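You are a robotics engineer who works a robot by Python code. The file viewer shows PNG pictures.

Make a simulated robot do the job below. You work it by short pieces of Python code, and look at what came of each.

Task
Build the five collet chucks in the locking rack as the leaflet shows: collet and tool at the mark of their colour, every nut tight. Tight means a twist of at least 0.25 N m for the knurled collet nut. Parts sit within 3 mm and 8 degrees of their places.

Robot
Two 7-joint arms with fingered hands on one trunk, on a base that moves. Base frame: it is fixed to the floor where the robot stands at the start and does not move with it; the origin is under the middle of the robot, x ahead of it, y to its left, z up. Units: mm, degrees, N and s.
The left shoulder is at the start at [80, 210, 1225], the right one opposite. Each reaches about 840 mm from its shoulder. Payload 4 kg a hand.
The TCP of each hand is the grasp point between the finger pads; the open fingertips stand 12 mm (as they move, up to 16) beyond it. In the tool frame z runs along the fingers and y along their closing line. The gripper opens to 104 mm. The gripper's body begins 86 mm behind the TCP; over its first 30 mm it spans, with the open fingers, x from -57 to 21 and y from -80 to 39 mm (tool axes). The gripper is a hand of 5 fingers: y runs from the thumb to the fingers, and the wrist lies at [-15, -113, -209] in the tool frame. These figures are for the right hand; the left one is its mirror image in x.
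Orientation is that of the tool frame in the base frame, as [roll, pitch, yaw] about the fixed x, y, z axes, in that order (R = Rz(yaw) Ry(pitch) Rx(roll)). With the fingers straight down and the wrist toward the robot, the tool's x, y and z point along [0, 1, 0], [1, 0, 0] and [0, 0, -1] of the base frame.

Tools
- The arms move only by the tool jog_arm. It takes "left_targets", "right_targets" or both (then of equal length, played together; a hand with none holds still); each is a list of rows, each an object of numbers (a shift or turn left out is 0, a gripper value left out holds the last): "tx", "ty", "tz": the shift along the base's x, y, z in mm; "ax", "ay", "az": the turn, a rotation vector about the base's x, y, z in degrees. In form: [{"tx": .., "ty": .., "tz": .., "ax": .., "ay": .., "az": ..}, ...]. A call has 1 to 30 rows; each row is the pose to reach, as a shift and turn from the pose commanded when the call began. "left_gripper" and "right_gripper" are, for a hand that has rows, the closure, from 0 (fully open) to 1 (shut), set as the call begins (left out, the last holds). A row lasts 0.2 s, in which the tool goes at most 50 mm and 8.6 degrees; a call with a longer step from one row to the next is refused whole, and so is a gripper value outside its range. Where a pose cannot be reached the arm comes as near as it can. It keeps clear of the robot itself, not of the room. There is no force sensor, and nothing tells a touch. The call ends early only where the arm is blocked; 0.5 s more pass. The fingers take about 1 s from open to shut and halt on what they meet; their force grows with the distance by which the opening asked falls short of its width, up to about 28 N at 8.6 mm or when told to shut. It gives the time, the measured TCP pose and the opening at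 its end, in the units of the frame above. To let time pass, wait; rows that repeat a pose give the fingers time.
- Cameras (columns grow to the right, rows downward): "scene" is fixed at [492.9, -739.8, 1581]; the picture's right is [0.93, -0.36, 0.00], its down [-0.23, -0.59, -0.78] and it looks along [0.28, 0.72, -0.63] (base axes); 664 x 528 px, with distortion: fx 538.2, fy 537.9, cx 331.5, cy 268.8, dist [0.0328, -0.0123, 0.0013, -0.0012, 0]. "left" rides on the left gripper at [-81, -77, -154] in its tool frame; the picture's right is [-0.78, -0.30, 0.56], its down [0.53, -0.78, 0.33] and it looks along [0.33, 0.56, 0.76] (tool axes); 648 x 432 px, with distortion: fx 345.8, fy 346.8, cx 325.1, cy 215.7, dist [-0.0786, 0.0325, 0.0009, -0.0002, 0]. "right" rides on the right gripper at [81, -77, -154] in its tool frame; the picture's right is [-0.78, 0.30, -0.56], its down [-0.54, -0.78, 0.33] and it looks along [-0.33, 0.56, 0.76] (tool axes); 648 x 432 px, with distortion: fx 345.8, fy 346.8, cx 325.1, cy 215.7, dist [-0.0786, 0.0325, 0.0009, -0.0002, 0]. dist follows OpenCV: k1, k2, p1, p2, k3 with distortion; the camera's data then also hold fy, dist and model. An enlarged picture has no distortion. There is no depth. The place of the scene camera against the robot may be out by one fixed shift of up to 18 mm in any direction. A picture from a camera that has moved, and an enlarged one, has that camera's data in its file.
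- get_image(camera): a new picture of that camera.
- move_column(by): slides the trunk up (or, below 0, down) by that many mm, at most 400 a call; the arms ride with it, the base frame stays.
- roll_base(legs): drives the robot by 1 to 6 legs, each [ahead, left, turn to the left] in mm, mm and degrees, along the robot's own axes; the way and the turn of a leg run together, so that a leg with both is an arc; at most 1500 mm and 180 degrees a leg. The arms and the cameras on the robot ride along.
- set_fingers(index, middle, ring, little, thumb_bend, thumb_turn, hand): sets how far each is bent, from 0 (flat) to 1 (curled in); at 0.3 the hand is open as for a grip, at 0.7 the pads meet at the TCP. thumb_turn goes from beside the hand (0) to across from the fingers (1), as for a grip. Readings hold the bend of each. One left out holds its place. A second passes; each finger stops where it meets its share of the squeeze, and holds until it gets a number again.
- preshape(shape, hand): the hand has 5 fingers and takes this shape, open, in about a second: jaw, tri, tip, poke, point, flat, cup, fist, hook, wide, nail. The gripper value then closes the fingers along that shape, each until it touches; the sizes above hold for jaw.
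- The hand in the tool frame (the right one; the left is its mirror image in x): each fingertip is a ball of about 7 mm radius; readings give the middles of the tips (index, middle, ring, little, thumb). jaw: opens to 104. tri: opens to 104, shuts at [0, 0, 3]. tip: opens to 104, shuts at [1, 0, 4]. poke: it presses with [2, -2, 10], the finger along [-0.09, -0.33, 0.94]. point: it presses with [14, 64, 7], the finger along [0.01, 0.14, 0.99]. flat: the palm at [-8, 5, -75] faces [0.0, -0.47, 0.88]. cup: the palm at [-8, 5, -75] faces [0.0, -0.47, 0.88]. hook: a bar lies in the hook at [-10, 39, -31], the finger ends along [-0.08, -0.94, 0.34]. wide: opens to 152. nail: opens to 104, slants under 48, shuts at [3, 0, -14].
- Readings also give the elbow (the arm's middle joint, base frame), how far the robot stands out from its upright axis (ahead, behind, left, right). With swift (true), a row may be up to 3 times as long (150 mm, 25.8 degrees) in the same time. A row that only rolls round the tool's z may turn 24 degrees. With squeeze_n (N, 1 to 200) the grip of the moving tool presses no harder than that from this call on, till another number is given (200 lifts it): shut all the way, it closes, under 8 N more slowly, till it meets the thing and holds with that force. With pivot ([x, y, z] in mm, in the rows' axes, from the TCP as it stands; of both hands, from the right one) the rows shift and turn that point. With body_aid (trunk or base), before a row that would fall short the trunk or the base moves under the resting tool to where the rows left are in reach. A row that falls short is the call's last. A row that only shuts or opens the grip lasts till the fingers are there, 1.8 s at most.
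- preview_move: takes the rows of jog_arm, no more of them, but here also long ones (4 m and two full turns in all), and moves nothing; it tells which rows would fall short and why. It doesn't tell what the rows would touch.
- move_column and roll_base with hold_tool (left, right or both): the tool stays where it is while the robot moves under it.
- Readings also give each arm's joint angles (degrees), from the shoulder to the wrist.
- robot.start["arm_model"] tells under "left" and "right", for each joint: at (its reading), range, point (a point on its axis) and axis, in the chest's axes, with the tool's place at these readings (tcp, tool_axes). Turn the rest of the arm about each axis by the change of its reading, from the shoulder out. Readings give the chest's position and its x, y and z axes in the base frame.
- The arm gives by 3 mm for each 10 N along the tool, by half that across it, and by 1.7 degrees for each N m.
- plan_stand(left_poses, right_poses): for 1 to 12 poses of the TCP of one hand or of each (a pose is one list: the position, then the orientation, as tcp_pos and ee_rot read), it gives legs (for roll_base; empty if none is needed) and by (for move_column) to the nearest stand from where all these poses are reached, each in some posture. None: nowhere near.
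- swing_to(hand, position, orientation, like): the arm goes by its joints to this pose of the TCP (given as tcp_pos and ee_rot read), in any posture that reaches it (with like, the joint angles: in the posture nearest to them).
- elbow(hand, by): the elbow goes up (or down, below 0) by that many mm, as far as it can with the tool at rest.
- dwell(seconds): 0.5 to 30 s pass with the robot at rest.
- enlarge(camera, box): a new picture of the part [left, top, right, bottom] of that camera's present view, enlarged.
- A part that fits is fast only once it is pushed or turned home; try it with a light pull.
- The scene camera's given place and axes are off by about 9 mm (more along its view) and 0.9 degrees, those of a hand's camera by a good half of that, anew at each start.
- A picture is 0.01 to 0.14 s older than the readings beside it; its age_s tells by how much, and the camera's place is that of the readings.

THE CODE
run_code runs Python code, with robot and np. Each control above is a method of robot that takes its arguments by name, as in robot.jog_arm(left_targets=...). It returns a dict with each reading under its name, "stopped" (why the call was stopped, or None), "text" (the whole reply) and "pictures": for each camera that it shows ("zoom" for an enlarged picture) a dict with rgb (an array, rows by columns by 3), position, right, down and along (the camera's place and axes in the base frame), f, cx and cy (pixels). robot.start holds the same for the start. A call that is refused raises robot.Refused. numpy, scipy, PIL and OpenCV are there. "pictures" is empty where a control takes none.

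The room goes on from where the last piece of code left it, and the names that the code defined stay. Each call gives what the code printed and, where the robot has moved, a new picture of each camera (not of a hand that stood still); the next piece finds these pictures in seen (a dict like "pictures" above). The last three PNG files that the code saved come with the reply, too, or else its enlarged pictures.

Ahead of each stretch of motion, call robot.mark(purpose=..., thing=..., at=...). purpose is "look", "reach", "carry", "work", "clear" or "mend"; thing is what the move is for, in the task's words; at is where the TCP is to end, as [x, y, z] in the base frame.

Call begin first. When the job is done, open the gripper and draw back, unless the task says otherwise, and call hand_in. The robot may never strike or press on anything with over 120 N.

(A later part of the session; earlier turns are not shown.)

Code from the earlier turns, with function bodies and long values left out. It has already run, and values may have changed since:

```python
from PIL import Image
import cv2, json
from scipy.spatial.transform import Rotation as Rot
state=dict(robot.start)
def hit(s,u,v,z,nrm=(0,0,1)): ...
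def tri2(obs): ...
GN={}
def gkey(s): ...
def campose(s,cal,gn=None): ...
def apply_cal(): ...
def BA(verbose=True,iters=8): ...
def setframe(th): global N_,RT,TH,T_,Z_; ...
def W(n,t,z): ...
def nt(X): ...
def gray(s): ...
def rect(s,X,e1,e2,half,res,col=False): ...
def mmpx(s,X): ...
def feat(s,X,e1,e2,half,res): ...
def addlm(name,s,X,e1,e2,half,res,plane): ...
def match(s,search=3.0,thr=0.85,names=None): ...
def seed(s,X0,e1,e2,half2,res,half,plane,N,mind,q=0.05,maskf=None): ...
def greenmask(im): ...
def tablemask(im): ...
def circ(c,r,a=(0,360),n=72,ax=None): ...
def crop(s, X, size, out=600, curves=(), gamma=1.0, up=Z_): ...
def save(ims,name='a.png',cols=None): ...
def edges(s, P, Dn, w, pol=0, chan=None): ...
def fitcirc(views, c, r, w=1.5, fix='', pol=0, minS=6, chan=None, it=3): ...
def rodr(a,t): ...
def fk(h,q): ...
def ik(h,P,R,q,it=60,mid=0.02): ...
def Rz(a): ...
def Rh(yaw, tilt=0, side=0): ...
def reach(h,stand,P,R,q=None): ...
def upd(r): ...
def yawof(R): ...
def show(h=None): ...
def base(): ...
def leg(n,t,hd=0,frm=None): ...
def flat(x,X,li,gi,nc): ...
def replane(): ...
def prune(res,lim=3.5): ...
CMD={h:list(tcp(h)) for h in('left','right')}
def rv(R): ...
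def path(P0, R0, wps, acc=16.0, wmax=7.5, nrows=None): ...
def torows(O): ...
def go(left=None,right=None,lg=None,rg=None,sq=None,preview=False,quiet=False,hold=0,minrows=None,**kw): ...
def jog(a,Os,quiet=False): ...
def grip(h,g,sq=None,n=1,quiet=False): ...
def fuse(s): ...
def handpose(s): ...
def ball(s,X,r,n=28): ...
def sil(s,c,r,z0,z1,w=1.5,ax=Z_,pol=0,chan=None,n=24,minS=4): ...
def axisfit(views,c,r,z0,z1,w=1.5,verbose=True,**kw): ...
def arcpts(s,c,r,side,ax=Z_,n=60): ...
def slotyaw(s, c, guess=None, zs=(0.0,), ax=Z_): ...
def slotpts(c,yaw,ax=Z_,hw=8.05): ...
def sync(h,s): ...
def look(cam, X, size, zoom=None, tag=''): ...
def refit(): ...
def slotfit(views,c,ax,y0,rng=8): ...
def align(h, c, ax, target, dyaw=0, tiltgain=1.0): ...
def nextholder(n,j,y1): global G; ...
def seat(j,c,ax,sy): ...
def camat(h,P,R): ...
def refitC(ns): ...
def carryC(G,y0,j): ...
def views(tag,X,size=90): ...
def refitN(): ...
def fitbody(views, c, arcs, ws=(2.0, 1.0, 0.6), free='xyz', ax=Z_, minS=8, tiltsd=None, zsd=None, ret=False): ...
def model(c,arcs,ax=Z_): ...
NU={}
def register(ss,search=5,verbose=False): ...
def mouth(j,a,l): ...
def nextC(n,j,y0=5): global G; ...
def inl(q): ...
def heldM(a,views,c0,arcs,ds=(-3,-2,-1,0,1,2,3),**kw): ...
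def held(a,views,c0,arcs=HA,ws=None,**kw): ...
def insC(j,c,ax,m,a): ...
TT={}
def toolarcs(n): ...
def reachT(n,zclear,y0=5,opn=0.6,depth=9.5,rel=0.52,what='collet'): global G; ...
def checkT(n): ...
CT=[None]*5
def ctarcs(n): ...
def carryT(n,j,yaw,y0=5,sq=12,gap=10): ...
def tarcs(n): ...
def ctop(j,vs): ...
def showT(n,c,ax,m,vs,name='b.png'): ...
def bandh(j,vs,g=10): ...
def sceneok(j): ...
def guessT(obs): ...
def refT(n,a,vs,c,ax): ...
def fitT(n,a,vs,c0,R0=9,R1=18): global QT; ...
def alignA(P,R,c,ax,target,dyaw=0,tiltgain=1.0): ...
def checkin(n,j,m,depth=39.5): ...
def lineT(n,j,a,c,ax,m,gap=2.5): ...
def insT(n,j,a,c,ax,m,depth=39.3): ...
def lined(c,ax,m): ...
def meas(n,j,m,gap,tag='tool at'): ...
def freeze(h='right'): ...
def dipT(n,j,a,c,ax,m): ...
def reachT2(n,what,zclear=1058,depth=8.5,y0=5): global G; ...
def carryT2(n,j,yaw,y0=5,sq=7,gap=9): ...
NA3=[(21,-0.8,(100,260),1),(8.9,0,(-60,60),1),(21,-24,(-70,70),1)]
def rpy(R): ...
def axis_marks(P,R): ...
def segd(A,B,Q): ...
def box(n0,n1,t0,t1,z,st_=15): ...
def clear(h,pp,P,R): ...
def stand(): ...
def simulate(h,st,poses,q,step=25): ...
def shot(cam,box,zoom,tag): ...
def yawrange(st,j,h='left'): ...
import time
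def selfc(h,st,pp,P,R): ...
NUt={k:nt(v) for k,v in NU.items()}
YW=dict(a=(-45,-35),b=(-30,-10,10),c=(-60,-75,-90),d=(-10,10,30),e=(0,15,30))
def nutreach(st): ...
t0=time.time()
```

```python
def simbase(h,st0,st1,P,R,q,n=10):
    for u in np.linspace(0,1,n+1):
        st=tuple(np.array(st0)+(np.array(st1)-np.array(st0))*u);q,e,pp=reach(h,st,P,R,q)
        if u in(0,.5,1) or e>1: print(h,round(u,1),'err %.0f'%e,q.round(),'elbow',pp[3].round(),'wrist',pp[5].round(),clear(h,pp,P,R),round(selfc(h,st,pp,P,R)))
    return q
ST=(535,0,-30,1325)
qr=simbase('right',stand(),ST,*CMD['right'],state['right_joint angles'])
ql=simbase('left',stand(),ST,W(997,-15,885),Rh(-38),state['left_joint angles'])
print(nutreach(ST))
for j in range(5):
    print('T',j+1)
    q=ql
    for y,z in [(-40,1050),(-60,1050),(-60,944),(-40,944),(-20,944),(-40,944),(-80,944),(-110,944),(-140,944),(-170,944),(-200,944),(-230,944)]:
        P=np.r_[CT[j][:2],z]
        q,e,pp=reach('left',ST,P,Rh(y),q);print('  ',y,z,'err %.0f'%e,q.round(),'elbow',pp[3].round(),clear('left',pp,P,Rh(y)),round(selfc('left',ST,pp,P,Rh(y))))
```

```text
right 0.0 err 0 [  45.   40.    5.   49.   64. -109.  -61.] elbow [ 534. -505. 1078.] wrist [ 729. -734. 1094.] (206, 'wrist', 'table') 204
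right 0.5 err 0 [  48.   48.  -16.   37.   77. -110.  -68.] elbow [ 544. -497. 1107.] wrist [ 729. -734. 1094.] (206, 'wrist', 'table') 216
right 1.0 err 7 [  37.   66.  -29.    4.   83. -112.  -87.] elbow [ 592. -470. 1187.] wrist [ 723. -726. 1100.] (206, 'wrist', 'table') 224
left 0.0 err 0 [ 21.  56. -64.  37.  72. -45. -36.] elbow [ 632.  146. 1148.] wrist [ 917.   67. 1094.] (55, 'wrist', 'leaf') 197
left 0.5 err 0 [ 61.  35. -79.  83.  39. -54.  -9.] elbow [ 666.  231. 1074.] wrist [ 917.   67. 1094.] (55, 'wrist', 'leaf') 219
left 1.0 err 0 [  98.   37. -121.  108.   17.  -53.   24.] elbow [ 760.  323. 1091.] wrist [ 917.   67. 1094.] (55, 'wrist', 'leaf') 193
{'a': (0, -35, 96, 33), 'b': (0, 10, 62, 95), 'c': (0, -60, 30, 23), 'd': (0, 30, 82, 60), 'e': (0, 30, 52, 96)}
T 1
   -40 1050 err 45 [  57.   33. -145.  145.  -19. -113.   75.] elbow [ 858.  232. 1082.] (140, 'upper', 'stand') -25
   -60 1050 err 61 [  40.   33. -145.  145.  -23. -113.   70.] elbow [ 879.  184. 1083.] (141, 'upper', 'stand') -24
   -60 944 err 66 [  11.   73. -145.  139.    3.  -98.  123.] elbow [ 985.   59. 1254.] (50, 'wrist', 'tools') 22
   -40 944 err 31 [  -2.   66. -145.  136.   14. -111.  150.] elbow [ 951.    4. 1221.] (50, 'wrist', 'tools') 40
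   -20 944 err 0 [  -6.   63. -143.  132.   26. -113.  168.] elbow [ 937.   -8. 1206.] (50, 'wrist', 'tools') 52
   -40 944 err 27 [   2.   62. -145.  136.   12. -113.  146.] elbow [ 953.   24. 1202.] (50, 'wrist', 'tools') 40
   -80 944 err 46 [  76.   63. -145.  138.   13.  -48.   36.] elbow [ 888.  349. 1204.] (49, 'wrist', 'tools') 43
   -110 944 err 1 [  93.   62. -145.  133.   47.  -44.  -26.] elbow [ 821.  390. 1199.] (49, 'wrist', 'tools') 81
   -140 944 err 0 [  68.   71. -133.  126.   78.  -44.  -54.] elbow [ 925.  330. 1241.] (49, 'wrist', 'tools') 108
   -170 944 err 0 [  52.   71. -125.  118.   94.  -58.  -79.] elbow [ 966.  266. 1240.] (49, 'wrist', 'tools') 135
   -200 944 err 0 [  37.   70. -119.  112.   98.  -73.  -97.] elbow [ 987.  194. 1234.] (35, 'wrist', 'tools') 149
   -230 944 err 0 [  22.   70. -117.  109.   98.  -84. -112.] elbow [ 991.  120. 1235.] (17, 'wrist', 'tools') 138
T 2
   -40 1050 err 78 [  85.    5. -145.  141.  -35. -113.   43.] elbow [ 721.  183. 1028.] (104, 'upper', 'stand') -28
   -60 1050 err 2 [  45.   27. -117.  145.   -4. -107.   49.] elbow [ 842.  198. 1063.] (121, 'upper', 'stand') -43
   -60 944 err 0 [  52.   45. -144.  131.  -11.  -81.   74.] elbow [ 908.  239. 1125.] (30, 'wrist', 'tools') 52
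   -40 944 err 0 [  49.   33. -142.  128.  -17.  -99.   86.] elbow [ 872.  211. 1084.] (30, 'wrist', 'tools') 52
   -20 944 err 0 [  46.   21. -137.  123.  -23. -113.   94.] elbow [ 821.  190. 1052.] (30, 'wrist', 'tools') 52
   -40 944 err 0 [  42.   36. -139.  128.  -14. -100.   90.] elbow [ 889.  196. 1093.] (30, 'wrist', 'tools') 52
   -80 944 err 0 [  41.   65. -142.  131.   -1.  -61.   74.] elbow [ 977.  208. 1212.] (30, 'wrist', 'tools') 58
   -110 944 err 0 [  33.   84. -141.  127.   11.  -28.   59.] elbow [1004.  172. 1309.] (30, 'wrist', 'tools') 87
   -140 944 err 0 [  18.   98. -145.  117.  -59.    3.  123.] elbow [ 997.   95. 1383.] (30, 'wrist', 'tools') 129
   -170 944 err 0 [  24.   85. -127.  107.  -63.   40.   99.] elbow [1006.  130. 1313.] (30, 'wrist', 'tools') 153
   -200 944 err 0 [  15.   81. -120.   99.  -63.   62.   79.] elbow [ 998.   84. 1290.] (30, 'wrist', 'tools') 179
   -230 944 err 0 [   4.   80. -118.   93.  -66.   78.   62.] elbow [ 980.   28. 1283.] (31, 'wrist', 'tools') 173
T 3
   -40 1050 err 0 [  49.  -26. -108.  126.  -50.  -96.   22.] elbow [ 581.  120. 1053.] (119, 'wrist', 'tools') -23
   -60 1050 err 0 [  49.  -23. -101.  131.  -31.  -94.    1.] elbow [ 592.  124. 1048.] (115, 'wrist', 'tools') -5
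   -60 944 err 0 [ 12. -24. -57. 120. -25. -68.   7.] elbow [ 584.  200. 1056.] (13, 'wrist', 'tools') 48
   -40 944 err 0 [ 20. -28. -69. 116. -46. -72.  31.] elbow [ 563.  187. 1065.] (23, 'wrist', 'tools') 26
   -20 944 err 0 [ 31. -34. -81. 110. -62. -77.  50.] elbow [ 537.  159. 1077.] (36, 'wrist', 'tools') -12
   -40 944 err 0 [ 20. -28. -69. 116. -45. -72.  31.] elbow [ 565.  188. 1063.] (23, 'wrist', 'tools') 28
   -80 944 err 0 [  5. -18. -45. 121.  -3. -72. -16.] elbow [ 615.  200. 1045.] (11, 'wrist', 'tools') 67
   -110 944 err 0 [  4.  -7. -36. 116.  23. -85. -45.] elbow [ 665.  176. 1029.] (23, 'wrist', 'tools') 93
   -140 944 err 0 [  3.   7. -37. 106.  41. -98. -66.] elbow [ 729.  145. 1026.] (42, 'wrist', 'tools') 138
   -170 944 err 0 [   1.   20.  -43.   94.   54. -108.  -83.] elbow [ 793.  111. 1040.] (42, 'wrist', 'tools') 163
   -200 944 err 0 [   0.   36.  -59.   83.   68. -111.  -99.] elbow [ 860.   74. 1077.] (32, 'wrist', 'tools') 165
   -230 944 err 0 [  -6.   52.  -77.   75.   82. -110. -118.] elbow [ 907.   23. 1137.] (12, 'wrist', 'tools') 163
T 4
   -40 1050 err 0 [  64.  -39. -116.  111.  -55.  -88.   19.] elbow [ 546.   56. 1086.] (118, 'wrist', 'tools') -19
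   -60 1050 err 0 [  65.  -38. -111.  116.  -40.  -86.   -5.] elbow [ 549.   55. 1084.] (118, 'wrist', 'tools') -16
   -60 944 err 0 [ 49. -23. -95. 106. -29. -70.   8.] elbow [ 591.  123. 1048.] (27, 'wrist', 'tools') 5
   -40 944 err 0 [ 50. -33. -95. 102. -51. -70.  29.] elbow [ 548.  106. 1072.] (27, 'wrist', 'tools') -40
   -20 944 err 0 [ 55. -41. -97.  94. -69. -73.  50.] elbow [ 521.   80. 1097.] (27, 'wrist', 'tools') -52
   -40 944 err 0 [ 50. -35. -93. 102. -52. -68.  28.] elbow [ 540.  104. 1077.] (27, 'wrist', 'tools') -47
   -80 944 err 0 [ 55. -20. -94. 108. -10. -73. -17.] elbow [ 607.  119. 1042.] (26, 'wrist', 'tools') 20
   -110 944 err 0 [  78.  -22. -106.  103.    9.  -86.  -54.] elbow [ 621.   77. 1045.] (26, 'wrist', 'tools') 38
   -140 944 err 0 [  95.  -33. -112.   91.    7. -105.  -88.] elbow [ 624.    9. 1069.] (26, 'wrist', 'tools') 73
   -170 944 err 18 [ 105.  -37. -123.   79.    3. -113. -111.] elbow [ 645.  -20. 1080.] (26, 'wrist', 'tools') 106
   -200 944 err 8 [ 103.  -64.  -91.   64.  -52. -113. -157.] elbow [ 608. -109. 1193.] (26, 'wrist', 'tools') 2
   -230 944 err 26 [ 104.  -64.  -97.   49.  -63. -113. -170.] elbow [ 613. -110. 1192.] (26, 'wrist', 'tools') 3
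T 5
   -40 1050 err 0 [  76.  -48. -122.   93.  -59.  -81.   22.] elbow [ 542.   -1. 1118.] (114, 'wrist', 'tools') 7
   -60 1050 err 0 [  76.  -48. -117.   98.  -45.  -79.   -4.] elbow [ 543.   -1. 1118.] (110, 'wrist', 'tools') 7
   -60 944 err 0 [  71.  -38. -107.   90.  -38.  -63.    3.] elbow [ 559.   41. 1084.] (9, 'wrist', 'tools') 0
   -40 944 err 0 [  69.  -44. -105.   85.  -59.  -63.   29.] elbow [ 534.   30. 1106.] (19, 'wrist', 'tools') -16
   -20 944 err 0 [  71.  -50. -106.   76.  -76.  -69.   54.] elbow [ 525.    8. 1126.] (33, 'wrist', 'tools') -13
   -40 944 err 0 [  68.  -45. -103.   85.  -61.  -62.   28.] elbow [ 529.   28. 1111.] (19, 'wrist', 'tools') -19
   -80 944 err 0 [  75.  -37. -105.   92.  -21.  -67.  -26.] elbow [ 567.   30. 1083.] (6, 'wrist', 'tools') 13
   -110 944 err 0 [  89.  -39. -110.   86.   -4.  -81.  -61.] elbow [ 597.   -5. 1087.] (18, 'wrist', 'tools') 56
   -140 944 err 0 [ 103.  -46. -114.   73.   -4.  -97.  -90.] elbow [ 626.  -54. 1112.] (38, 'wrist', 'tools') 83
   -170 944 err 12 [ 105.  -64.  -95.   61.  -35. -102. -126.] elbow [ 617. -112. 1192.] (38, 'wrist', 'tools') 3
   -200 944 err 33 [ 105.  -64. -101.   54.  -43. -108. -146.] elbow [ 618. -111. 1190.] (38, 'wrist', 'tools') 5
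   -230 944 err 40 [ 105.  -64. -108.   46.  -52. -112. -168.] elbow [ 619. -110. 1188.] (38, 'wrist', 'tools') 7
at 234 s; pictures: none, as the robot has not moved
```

```python
def racktest(ST,js=range(5),verbose=False,y0=-80):
    for j in js:
        q,e,pp=reach('left',ST,W(997,-15,885),Rh(-38),[30,50,-70,60,60,-50,-30])
        hi=[990,1015,999,1020,1004][j]+32
        P0,R0=W(997,-15,885),Rh(-38);res=[]
        for y,z in [(y0,hi),(y0,944)]:
            P1=np.r_[CT[j][:2],z];R1=Rh(y);w=rv(R1@R0.T);em=0;sc=1e9
            for u in np.linspace(0,1,12)[1:]:
                P=P0+(P1-P0)*u;P[2]=max(P[2],min(P1[2],P0[2]+600*u));R=Rot.from_rotvec(np.radians(w*u)).as_matrix()@R0;q,e,pp=reach('left',ST,P,R,q);em=max(em,e);sc=min(sc,selfc('left',ST,pp,P,R))
            res.append('z%d e%.0f sc%.0f q%s'%(z,em,sc,q.round().astype(int).tolist()));P0,R0=P1,R1
        lim=[];ez=1e9
        for sg in(1,-1):
            qq=q;y=y0
            while abs(y-y0)<200:
                q2,e,pp=reach('left',ST,P1,Rh(y+sg*10),qq)
                if e>1 or abs(q2-qq).max()>35 or selfc('left',ST,pp,P1,Rh(y+sg*10))<5 or abs(q2[5])>112 or q2[3]<20: break
                qq=q2;y+=sg*10;ez=min(ez,pp[3][2])
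            lim.append(y)
        print('  T',j+1,res,lim,'min elbow z',round(ez))
for ST in [(630,-50,0,1430),(620,-10,0,1430),(560,0,-20,1430),(450,-80,0,1380),(400,-120,0,1340)]:
    print(ST,nutreach(ST));racktest(ST)
```

```text
(630, -50, 0, 1430) {'a': (0, -35, 71, 43), 'b': (0, -10, 32, 95), 'c': (32, -60, 4, 2), 'd': (0, 30, 59, 60), 'e': (0, 30, 20, 96)}
  T 1 ['z1022 e43 sc50 q[34, 62, -145, 132, 8, -48, 48]', 'z944 e83 sc50 q[29, 56, -145, 117, 5, -36, 48]'] [-80, -80] min elbow z 1000000000
  T 2 ['z1047 e0 sc49 q[35, 44, -140, 129, 3, -63, 41]', 'z944 e19 sc49 q[21, 47, -145, 111, -10, -48, 63]'] [-80, -80] min elbow z 1000000000
  T 3 ['z1031 e0 sc49 q[21, 27, -121, 116, 6, -68, 29]', 'z944 e0 sc49 q[14, 34, -129, 101, 0, -51, 46]'] [-10, -130] min elbow z 1131
  T 4 ['z1052 e0 sc49 q[-20, 20, -76, 105, 7, -74, 22]', 'z944 e0 sc57 q[-12, 5, -76, 89, -1, -54, 10]'] [80, -240] min elbow z 1131
  T 5 ['z1036 e0 sc-56 q[48, -38, -107, 87, -21, -64, -25]', 'z944 e0 sc-60 q[48, -36, -97, 73, -19, -47, -30]'] [-80, -80] min elbow z 1000000000
(620, -10, 0, 1430) {'a': (0, -35, 67, 43), 'b': (0, -10, 26, 95), 'c': (52, -60, 4, 1), 'd': (0, 30, 60, 60), 'e': (0, 30, 22, 96)}
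  T 1 ['z1022 e16 sc59 q[25, 61, -145, 129, -2, -52, 62]', 'z944 e53 sc59 q[23, 53, -145, 114, -6, -42, 62]'] [-80, -80] min elbow z 1000000000
  T 2 ['z1047 e0 sc54 q[30, 35, -129, 124, 8, -67, 31]', 'z944 e0 sc59 q[20, 41, -138, 106, -2, -48, 53]'] [20, -130] min elbow z 1131
  T 3 ['z1031 e0 sc59 q[15, 10, -102, 109, 4, -70, 10]', 'z944 e0 sc59 q[14, 21, -114, 95, 4, -52, 26]'] [-20, -280] min elbow z 1130
  T 4 ['z1052 e0 sc-32 q[44, -32, -106, 96, -17, -70, -25]', 'z944 e0 sc-31 q[40, -30, -93, 81, -12, -50, -30]'] [-80, -80] min elbow z 1000000000
  T 5 ['z1036 e0 sc-52 q[56, -44, -110, 77, -25, -60, -27]', 'z944 e0 sc-54 q[58, -43, -101, 63, -24, -44, -32]'] [-80, -80] min elbow z 1000000000
(560, 0, -20, 1430) {'a': (0, -35, 70, 43), 'b': (0, -10, 30, 95), 'c': (37, -60, 4, 2), 'd': (0, 30, 59, 60), 'e': (0, 30, 21, 96)}
  T 1 ['z1022 e43 sc65 q[49, 63, -145, 131, 2, -49, 57]', 'z944 e79 sc71 q[46, 56, -145, 116, -2, -38, 57]'] [-80, -80] min elbow z 1000000000
  T 2 ['z1047 e0 sc59 q[48, 45, -136, 128, 5, -64, 44]', 'z944 e0 sc67 q[35, 49, -145, 109, -9, -49, 69]'] [-80, -130] min elbow z 1269
  T 3 ['z1031 e0 sc83 q[35, 28, -115, 114, 8, -68, 30]', 'z944 e0 sc90 q[33, 32, -125, 100, 2, -51, 43]'] [-10, -280] min elbow z 1131
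  T 4 ['z1052 e0 sc79 q[-2, 25, -77, 103, 10, -73, 26]', 'z944 e0 sc87 q[3, 12, -77, 87, 2, -54, 17]'] [70, -220] min elbow z 1135
  T 5 ['z1036 e0 sc109 q[-20, 37, -68, 84, 16, -66, 32]', 'z944 e0 sc115 q[-23, 31, -68, 70, 10, -51, 32]'] [10, -170] min elbow z 1165
(450, -80, 0, 1380) {'a': (0, -35, 49, 43), 'b': (66, 10, 4, 95), 'c': (113, -60, 4, -34), 'd': (0, 30, 9, 60), 'e': (89, 30, 4, 96)}
  T 1 ['z1022 e0 sc118 q[78, 40, -110, 120, 59, -71, -35]', 'z944 e0 sc124 q[74, 48, -124, 109, 60, -48, -36]'] [40, -280] min elbow z 1096
  T 2 ['z1047 e0 sc97 q[50, 37, -97, 119, 50, -74, -17]', 'z944 e0 sc105 q[60, 35, -116, 106, 46, -55, -25]'] [40, -270] min elbow z 1082
  T 3 ['z1031 e0 sc110 q[26, 36, -88, 110, 42, -70, -7]', 'z944 e0 sc117 q[36, 25, -97, 99, 36, -59, -19]'] [0, -260] min elbow z 1081
  T 4 ['z1052 e0 sc92 q[3, 46, -78, 100, 43, -69, 7]', 'z944 e0 sc100 q[7, 33, -84, 88, 35, -55, -4]'] [40, -200] min elbow z 1097
  T 5 ['z1036 e0 sc108 q[-15, 50, -73, 84, 42, -63, 10]', 'z944 e0 sc115 q[-16, 41, -74, 73, 37, -51, 4]'] [40, -160] min elbow z 1129
(400, -120, 0, 1340) {'a': (0, -35, 45, 43), 'b': (84, 10, 4, 95), 'c': (122, -60, 4, -43), 'd': (22, 30, 4, 59), 'e': (118, 30, 4, 96)}
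  T 1 ['z1022 e0 sc122 q[70, 45, -91, 115, 72, -79, -40]', 'z944 e0 sc127 q[75, 44, -106, 107, 69, -65, -48]'] [120, -250] min elbow z 1042
  T 2 ['z1047 e0 sc107 q[49, 49, -85, 116, 67, -75, -21]', 'z944 e0 sc112 q[58, 40, -102, 106, 59, -63, -34]'] [40, -250] min elbow z 1041
  T 3 ['z1031 e0 sc115 q[31, 48, -83, 109, 58, -71, -11]', 'z944 e0 sc120 q[37, 37, -93, 100, 50, -62, -21]'] [30, -250] min elbow z 1041
  T 4 ['z1052 e0 sc104 q[11, 55, -77, 101, 56, -69, 1]', 'z944 e0 sc108 q[15, 42, -86, 92, 48, -57, -9]'] [30, -240] min elbow z 1069
  T 5 ['z1036 e0 sc112 q[-5, 57, -74, 87, 53, -65, 4]', 'z944 e0 sc117 q[-5, 46, -77, 79, 47, -55, -3]'] [60, -160] min elbow z 1100
at 234 s; pictures: none, as the robot has not moved
```

```python
print(nt(CMD['left'][0]),yawof(CMD['left'][1]))
wp=[(W(922,8,866),Rh(-45),30,25),(W(992,-6,880),Rh(-35),35)]
go(left=wp,preview=True)
robot.mark(purpose='mend',thing='collet nut',at=[float(x) for x in W(992,-6,880)])
r=go(left=wp)
sA=shot('left',[100,0,648,432],3,'hover a')
save([cv2.resize(sA['img'],None,fx=.6,fy=.6,interpolation=cv2.INTER_AREA)],'a.png')
```

```text
[916.09   1.75 816.92] [-50.   0.  -0.]
5 every row is in reach
left fingertips at the last pose, as now bent (base frame): [[986.0, 258.0, 876.0], [991.0, 275.0, 877.0], [953.0, 305.0, 936.0], [955.0, 315.0, 942.0], [913.0, 291.0, 877.0]]
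left rows 5 t 235.7 ntz [991.68  -7.62 878.6 ] ypr [-34.95   0.2    0.1 ] err [-0.32 -1.62 -1.4 ] [0.2  0.11 0.05] open 63.7 q [24.6, 54.4, -65.4, 42.5, 66.2, -44.6, -29.2]
at 236 s; pictures: scene, left, a.png
```

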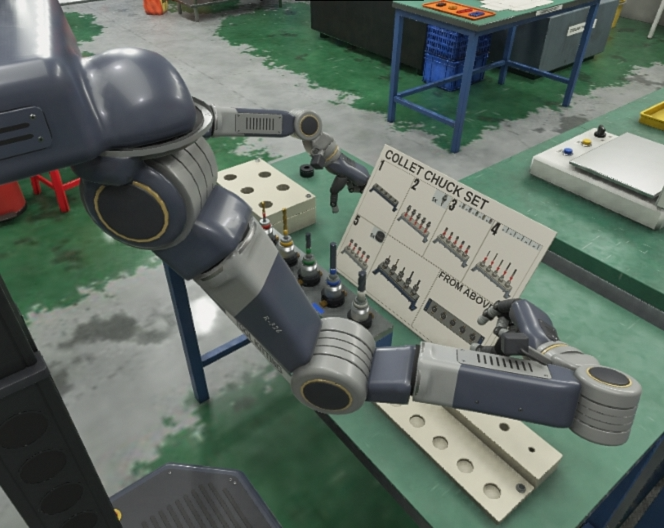

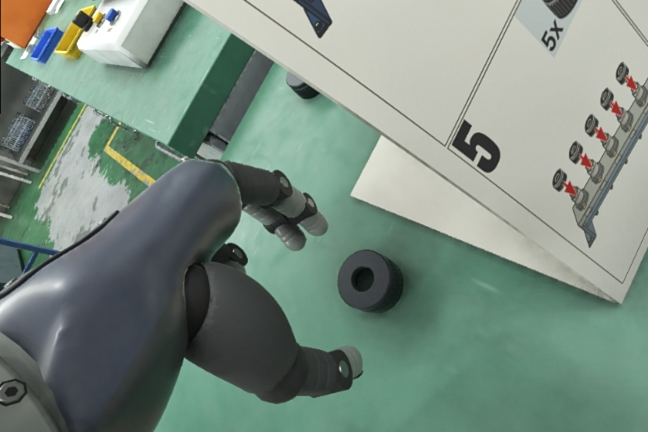

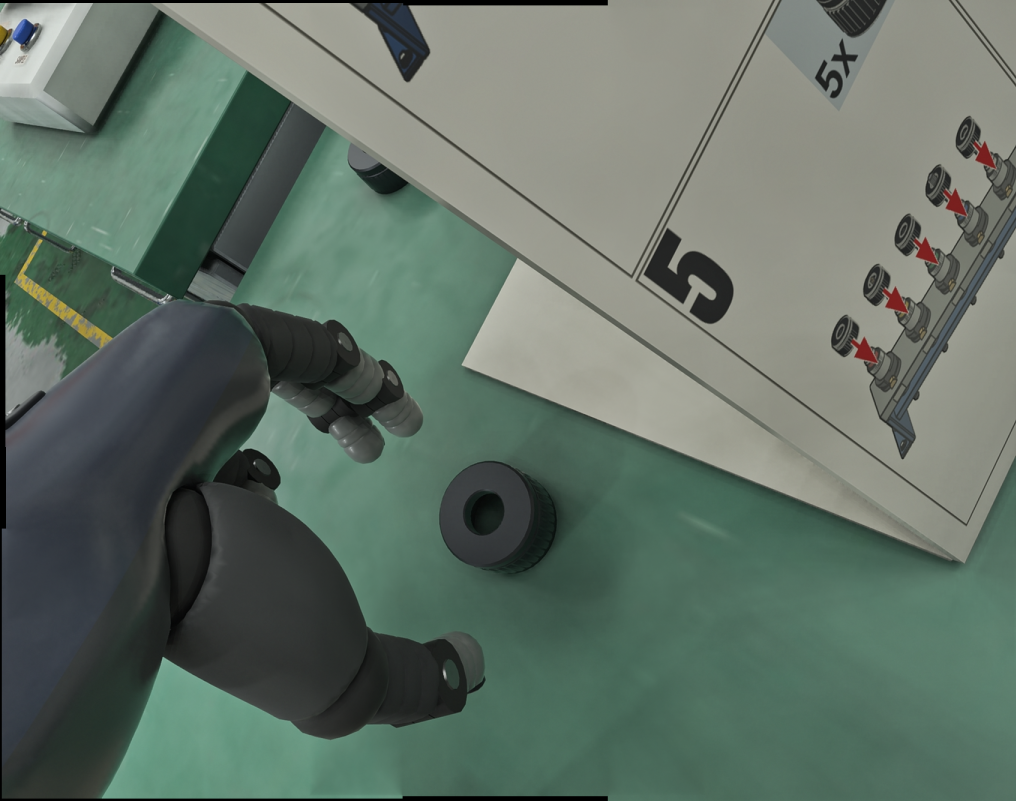

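```python
register([sA]);apply_cal()
c0=hit(sA,486/.6,513/.6,823.7);print(nt(c0))
c,ax,q=fitbody([sA],c0,NA3,free='xy',minS=4);print(nt(c),q)
c2,ax,q=fitbody([sA],c,NA3,free='xyz',minS=4,ws=(1,.6));print(nt(c2),q)
NU['a']=c
save([crop(sA,c-[0,0,10],70,600,gamma=.55),crop(sA,c-[0,0,10],70,600,model(c,NA3),gamma=.55)])
print(GN.get(gkey(sA)))
```

```text
matched [21] [21] pruned 1 table z 799.57 rack z 885.81
frame moved [0.04 0.02 0.02]
[1002.08  -19.08  823.7 ]
[1003.33  -18.94  823.7 ] {(144, 0): (60, -0.07, 0.05), (144, 1): (60, 0.02, 0.05), (144, 2): (60, -0.35, 0.05)}
[1004.35  -18.81  822.12] {(144, 0): (60, 0.02, 0.01), (144, 1): (60, 0.2, 0.05), (144, 2): (60, -0.06, 0.05)}
[-0.09  0.05  0.92 -0.02  0.06  0.03]
at 236 s; pictures: a.png
```

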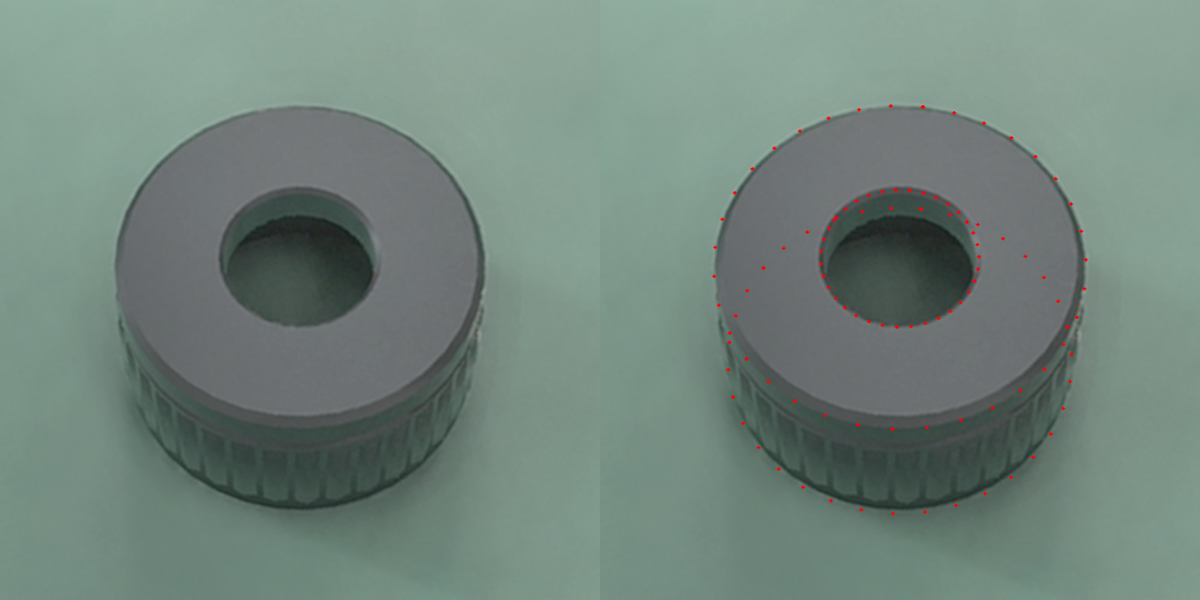

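```python
STA=(450,-80,0,1350)
qr=simbase('right',stand(),STA,*CMD['right'],state['right_joint angles'])
ql=simbase('left',stand(),STA,*CMD['left'],state['left_joint angles'])
print(nutreach(STA),leg(450,-80))
robot.mark(purpose='reach',thing='collet nut',at=[float(x) for x in NU['a']-[0,0,8]])
r=upd(robot.roll_base(legs=[leg(450,-80)],hold_tool='both'));print(r['text'][:300]);print(base());show()
```

```text
right 0.0 err 0 [  45.   40.    5.   49.   64. -109.  -61.] elbow [ 534. -505. 1077.] wrist [ 729. -734. 1094.] (206, 'wrist', 'table') 204
right 0.5 err 0 [  63.   40.  -13.   47.   74. -112.  -65.] elbow [ 546. -495. 1093.] wrist [ 729. -734. 1094.] (206, 'wrist', 'table') 221
right 1.0 err 0 [  78.   45.  -33.   40.   85. -113.  -73.] elbow [ 559. -487. 1125.] wrist [ 729. -734. 1094.] (206, 'wrist', 'table') 241
left 0.0 err 0 [ 24.  55. -64.  40.  68. -44. -32.] elbow [ 623.  152. 1140.] wrist [ 908.   71. 1089.] (63, 'wrist', 'leaf') 198
left 0.5 err 0 [ 30.  45. -70.  58.  52. -45. -16.] elbow [ 640.  205. 1121.] wrist [ 908.   71. 1089.] (63, 'wrist', 'leaf') 199
left 1.0 err 0 [ 33.  35. -72.  71.  37. -47.  -5.] elbow [ 658.  238. 1103.] wrist [ 908.   71. 1089.] (63, 'wrist', 'leaf') 196
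{'a': (0, -35, 55, 38), 'b': (51, 10, 4, 95), 'c': (100, -60, 4, -31), 'd': (0, 30, 25, 60), 'e': (75, 30, 4, 96)} [117.32255528283478, 88.95872196988452, 0.14999999999999858]
t: 239.3
left_tcp_pos: [950.8, 277.7, 880.7]
left_ee_rot: [-179.9, -0.1, 72.1]
left_opening: 63.7
left_shape: tri
left_bend: [0.45, 0.46, 0.95, 0.96, 0.46, 1.0]
left_fingertips: [[-8.7, 39.8, 3.6], [8.6, 39.0, 2.9], [25.2, -6.8, -56.2], [36.2, -7.7, -61.7], [0.1, -40.6, 2.7]]
left_joint angles: [35.
[ 449.07  -79.39    0.15 1318.8 ]
left ntz [990.49  -8.1  880.7 ] ypr [-34.65   0.1    0.1 ] open 63.7 q [35.7, 39.7, -77.4, 76.9, 37.3, -50.9, 2.0] elbow [ 670.06  257.21 1088.9 ]
right ntz [ 801.67 -530.34  992.9 ] ypr [ 30.2  -22.1   38.13] open 32.7 q [78.5, 44.6, -30.2, 45.9, 85.7, -115.6, -67.0] elbow [ 559.27 -486.   1093.6 ]
at 239 s; pictures: scene
```

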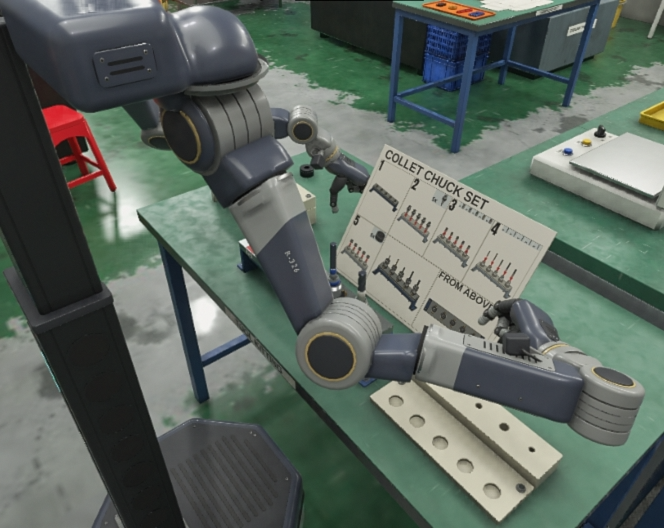

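```python
sA=shot('left',[100,0,648,432],3,'hover a2');sR=shot('right',[0,0,400,260],3,'right park');register([sA,sR]);apply_cal()
c,ax,q=fitbody([sA],NU['a'],NA3,free='xy',minS=4);print(nt(c),q,GN.get(gkey(sA)),GN.get(gkey(sR)))
NU['a']=c;sync('left',sA);sync('right',sR)
P=c+[0,0,-7]-Rh(-35)@[0,0.5,0];print(nt(P))
wp=[(P+[0,0,32],Rh(-35),25,12),(P,Rh(-35),16)]
go(left=wp,preview=True)
robot.mark(purpose='reach',thing='collet nut',at=[float(x) for x in P])
r=go(left=wp)
sB=shot('left',[230,100,560,432],3,'at a');apply_cal()
save([crop(sB,c-[0,0,10],120,700,model(c,NA3),gamma=.6)])
```

```text
matched [21, 90] [21, 90] pruned 1 table z 799.67 rack z 885.90
frame moved [0.03 0.05 0.1 ]
[1003.37  -18.88  823.8 ] {(145, 0): (60, -0.06, 0.05), (145, 1): (60, 0.02, 0.04), (145, 2): (60, -0.35, 0.05)} [-0.49  0.09 -0.08  0.01  0.06 -0.02] [-0.02 -0.61  0.15  0.05  0.01 -0.09]
sync left [-0.96 -1.13  0.02] [0.2  0.13 0.27]
sync right [ 0.38 -0.17  0.53] [ 0.18 -0.03  0.12]
[1002.96  -18.59  816.8 ]
4 every row is in reach
left fingertips at the last pose, as now bent (base frame): [[1000.0, 251.0, 813.0], [1006.0, 268.0, 814.0], [967.0, 298.0, 873.0], [969.0, 309.0, 879.0], [928.0, 285.0, 814.0]]
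left rows 4 t 240.5 ntz [1002.43  -19.11  817.2 ] ypr [-34.75   0.     0.1 ] err [-0.53 -0.51  0.4 ] [ 0.08 -0.06  0.25] open 63.7 q [28.5, 37.8, -75.9, 62.8, 38.4, -39.7, -1.5]
at 241 s; pictures: scene, left, a.png
```

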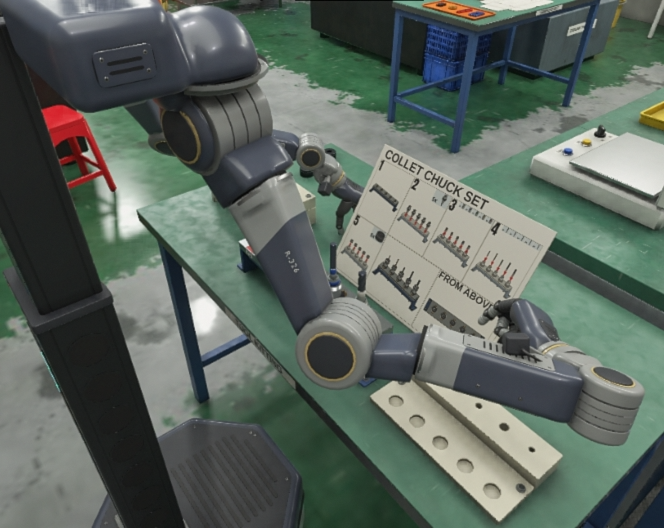

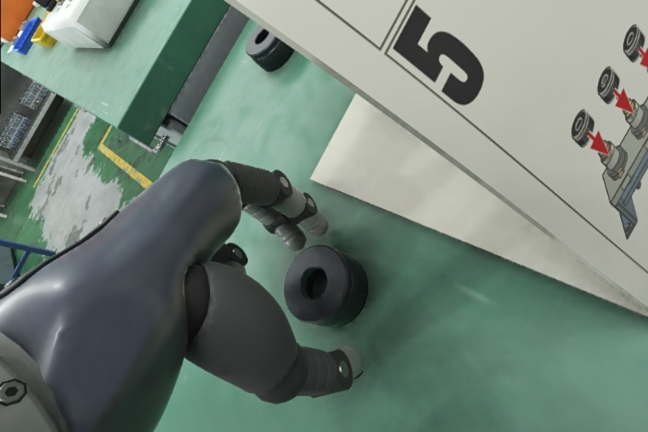

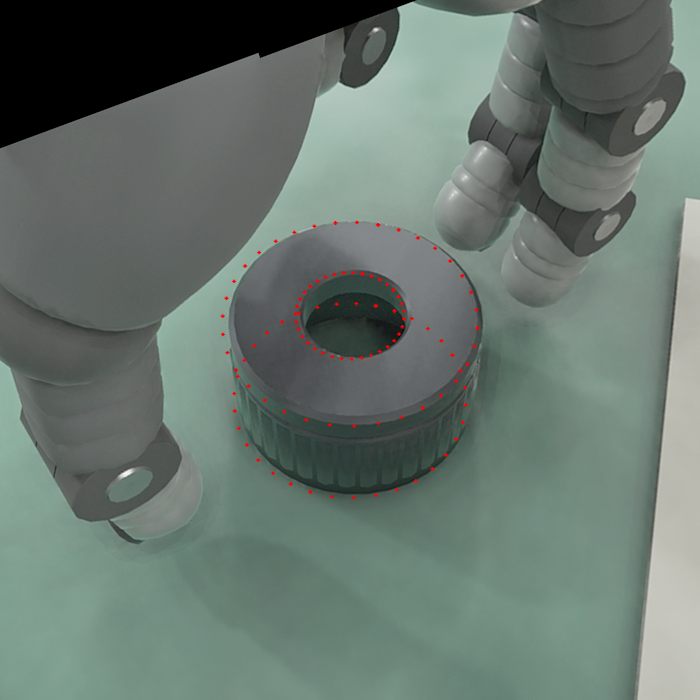

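```python
robot.mark(purpose='reach',thing='collet nut',at=[float(x) for x in CMD['left'][0]])
r=grip('left',1.0,sq=14)
sC=shot('left',[100,0,648,432],3,'grip a');register([sC]);apply_cal()
c1,ax1,q=fitbody([sC],NU['a'],NA3,free='xy',minS=4);print(nt(c1),q);Ph,Rhh=handpose(sC);print('in hand',Rhh.T@(c1-Ph))
save([crop(sC,c1-[0,0,10],100,700,model(c1,NA3),gamma=.6)])
```

```text
left rows 1 t 242.4 ntz [1002.46  -19.33  817.6 ] ypr [-34.75   0.     0.1 ] err [-0.49 -0.73  0.8 ] [ 0.08 -0.06  0.25] open 35.0 q [28.5, 37.8, -75.8, 62.9, 38.3, -39.8, -1.4]
  tips [[-9.5, 22.8, 3.7], [8.5, 24.4, 3.3], [25.5, -7.1, -59.7], [36.2, -8.5, -65.1], [0.3, -26.5, 2.8]] [0.57, 0.57, 0.98, 0.99, 0.56, 1.0]
matched [10] [9] pruned 0 table z 799.56 rack z 885.77
frame moved [-0.1  -0.02 -0.12]
[1002.4   -18.16  823.68] {(148, 0): (59, -0.09, 0.05), (148, 1): (60, -0.03, 0.04), (148, 2): (49, -0.39, 0.01)}
in hand [-0.32 -0.18 -6.9 ]
at 242 s; pictures: scene, left, a.png
```

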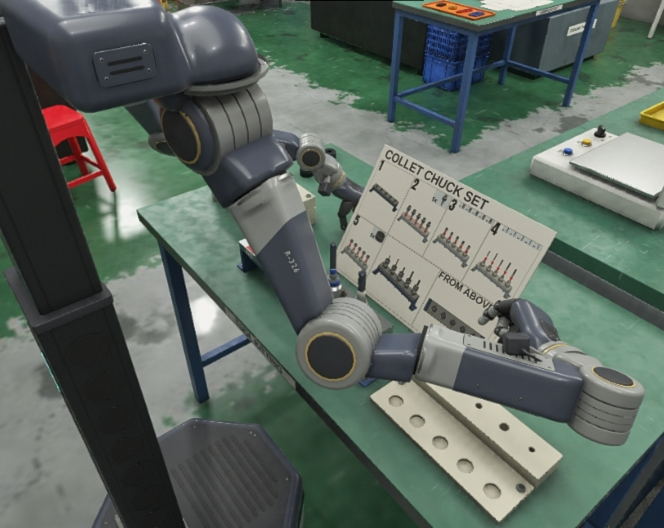

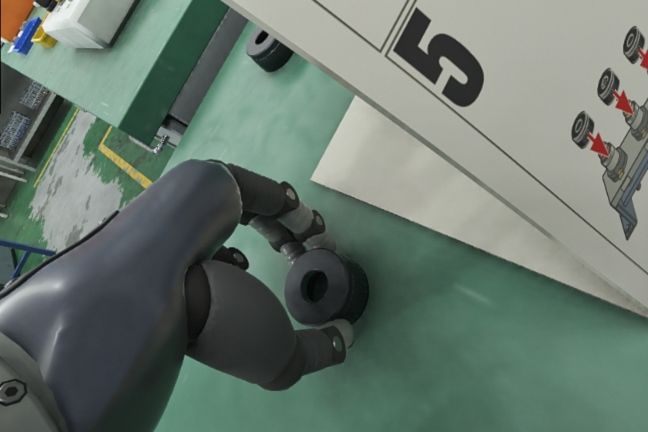

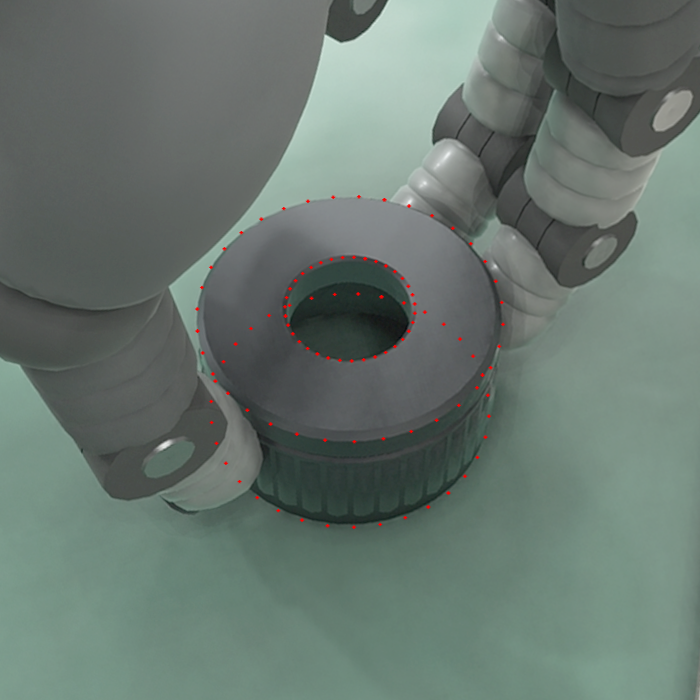

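```python
sync('left',sC)
TOPZ=[990,1015,999,1020,1004]
Y0=-10
Ph=np.r_[CT[0][:2],TOPZ[0]+27]
wp=[(W(998,-10,865),Rh(-35),30,25),(W(900,30,1025),Rh(-30),45,70),(Ph+[0,0,12],Rh(Y0),45,10),(Ph,Rh(Y0),12)]
q=simulate('left',stand(),[tuple(CMD['left'])]+[w[:2] for w in wp],state['left_joint angles'])
r=go(left=wp,preview=True)
```

```text
sync left [-0.22  0.61 -0.02] [ 0.08 -0.03  0.23]
   [998. -10. 865.] [-35.   0.   0.] err 0 [ 32.  39. -75.  71.  39. -48.  -1.] elbow [ 672.  246. 1084.] (51, 'wrist', 'leaf')
   [ 900.   30. 1025.] [-30.   0.   0.] err 0 [ 51.  39. -74. 113.  36. -81.  11.] elbow [ 627.  286. 1084.] (66, 'wrist', 'leaf')
   [ 747.   -7. 1029.] [-10.   0.   0.] err 0 [  59.   26. -113.  139.   -4. -104.   49.] elbow [ 580.  256. 1052.] (121, 'wrist', 'tools')
   [ 747.   -7. 1017.] [-10.   0.   0.] err 0 [  61.   29. -117.  138.   -4. -100.   54.] elbow [ 585.  274. 1063.] (115, 'wrist', 'tools')
11 every row is in reach
left fingertips at the last pose, as now bent (base frame): [[741.0, 202.0, 1013.0], [740.0, 220.0, 1014.0], [708.0, 233.0, 1077.0], [705.0, 244.0, 1083.0], [692.0, 206.0, 1014.0]]
at 242 s; pictures: scene
```

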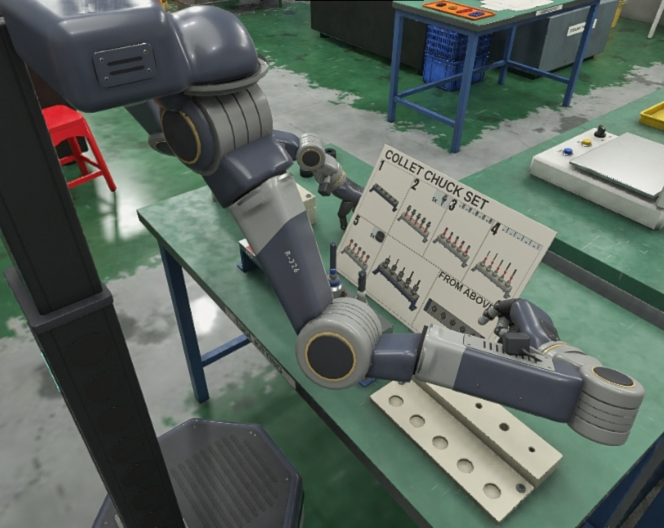

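```python
Y0=-25
wp=[(W(998,-10,865),Rh(-35),30,25),(W(900,30,1025),Rh(-32),45,70),(Ph+[0,0,12],Rh(Y0),45,10),(Ph,Rh(Y0),12)]
robot.mark(purpose='carry',thing='collet nut',at=[float(x) for x in CT[0]+[0,0,4]])
r=go(left=wp)
def both(tag,j,z=None):
    a=shot('left',[230,0,648,432],3,tag);b=shot('right',[0,0,300,260],5,tag);register([a,b]);apply_cal();return a,b
a,b=both('hover T1',0)
P,R=handpose(a);c0=P+R@[-0.3,-0.2,-6.9]
save([crop(a,P-[0,0,35],130,700,model(c0,NA3)+[circ(CT[0],12.7)],gamma=.6),crop(b,P-[0,0,35],130,700,model(c0,NA3)+[circ(CT[0],12.7)],gamma=.6)])
print(state['left_fingertips'])
```

```text
left rows 11 t 245.1 ntz [ 746.85   -8.81 1017.1 ] ypr [-25.25   0.1   -0.1 ] err [ 0.05 -1.72  0.1 ] [-0.05  0.13 -0.25] open 34.3 q [73.0, 31.2, -120.2, 139.2, 7.1, -89.2, 36.0]
matched [61, 67] [61, 65] pruned 2 table z 799.54 rack z 885.75
frame moved [-0.    0.01 -0.03]
[[-9.5, 22.8, 3.7], [8.7, 24.5, 3.9], [25.5, -4.9, -65.0], [37.3, -4.9, -71.0], [1.1, -26.5, 3.2]]
at 245 s; pictures: scene, left, a.png
```

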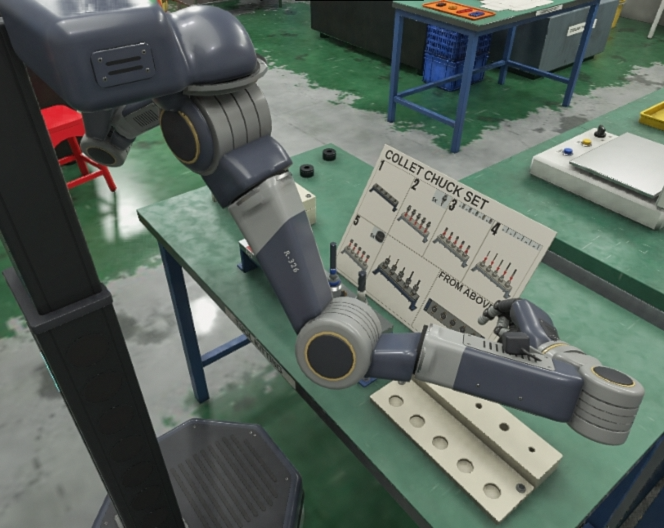

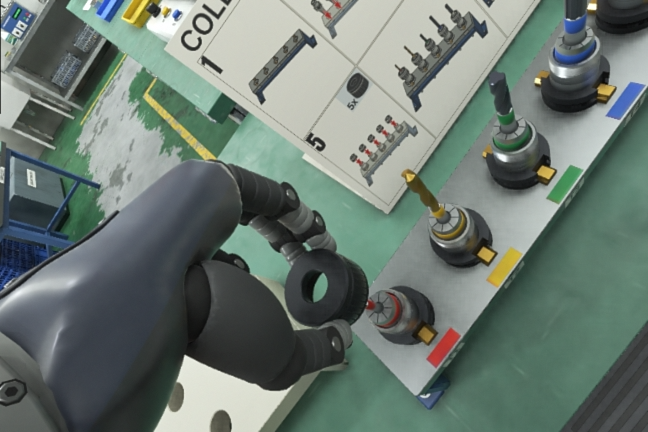

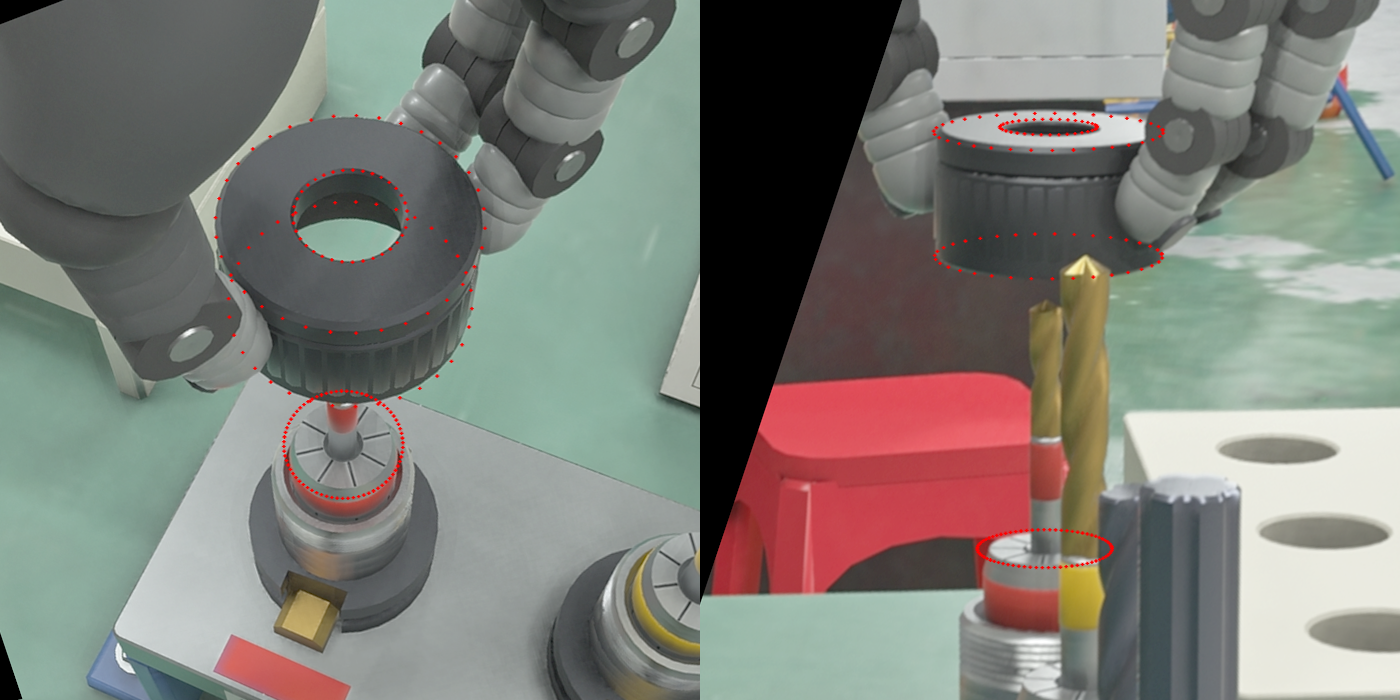

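```python
NB=[(21,-0.8,(110,250),1),(8.9,0,'near',1),(21,-23.5,(-45,60),1),(20.3,0,(130,230),0),(20.4,-24,(-70,20),1),(21,(-22,-14),'L',1),(20.3,0,(-50,50),-1)]
def nutfit(a,b,c0,selb=(3,4,5),sela=(0,1,2),tiltsd=3,show_=True,name='a.png',extra=[]):
    vs=[(a,sela)]+([(b,selb)] if b is not None else [])
    os_=[]
    d=c0-a['p'];d/=np.linalg.norm(d)
    c0,_,_=fitbody(vs[:1],c0,NB,free='xy',minS=4,ws=(2.5,1.2))
    for x in((-1.5,0,1.5) if b is not None else (0,)): os_.append(fitbody(vs,c0+d*x,NB,free='xyzab' if b is not None else 'xy',minS=4,ws=(1.2,.8,.6),tiltsd=tiltsd))
    c,ax,q=max(os_,key=lambda o:inl(o[2]));P,R=handpose(a)
    print('nut',nt(c),'tilt',np.degrees(nt(ax)[:2]),'in hand',R.T@(c-P),np.degrees(R.T@ax)[:2],q)
    if show_: save([crop(s,c-[0,0,18],80,700,model(c,NB[:3],ax)+extra,gamma=.6) for s in(a,b) if s is not None],name)
    return c,ax
c,ax=nutfit(a,b,c0);print(nt(CT[0]),nt(c-CT[0]))
```

```text
nut [ 747.86   -7.95 1023.06] tilt [-0.84 -0.53] in hand [ 0.29  0.01 -5.75] [-1.03 -0.6 ] {(149, 0): (60, -0.09, 0.11), (149, 1): (49, 0.01, 0.06), (149, 2): (60, -0.03, 0.05), (150, 3): (11, 0.0, 0.03), (150, 5): (30, 0.15, 0.05)}
[746.8   -7.08 943.68] [ 1.06 -0.87 79.38]
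at 245 s; pictures: a.png
```

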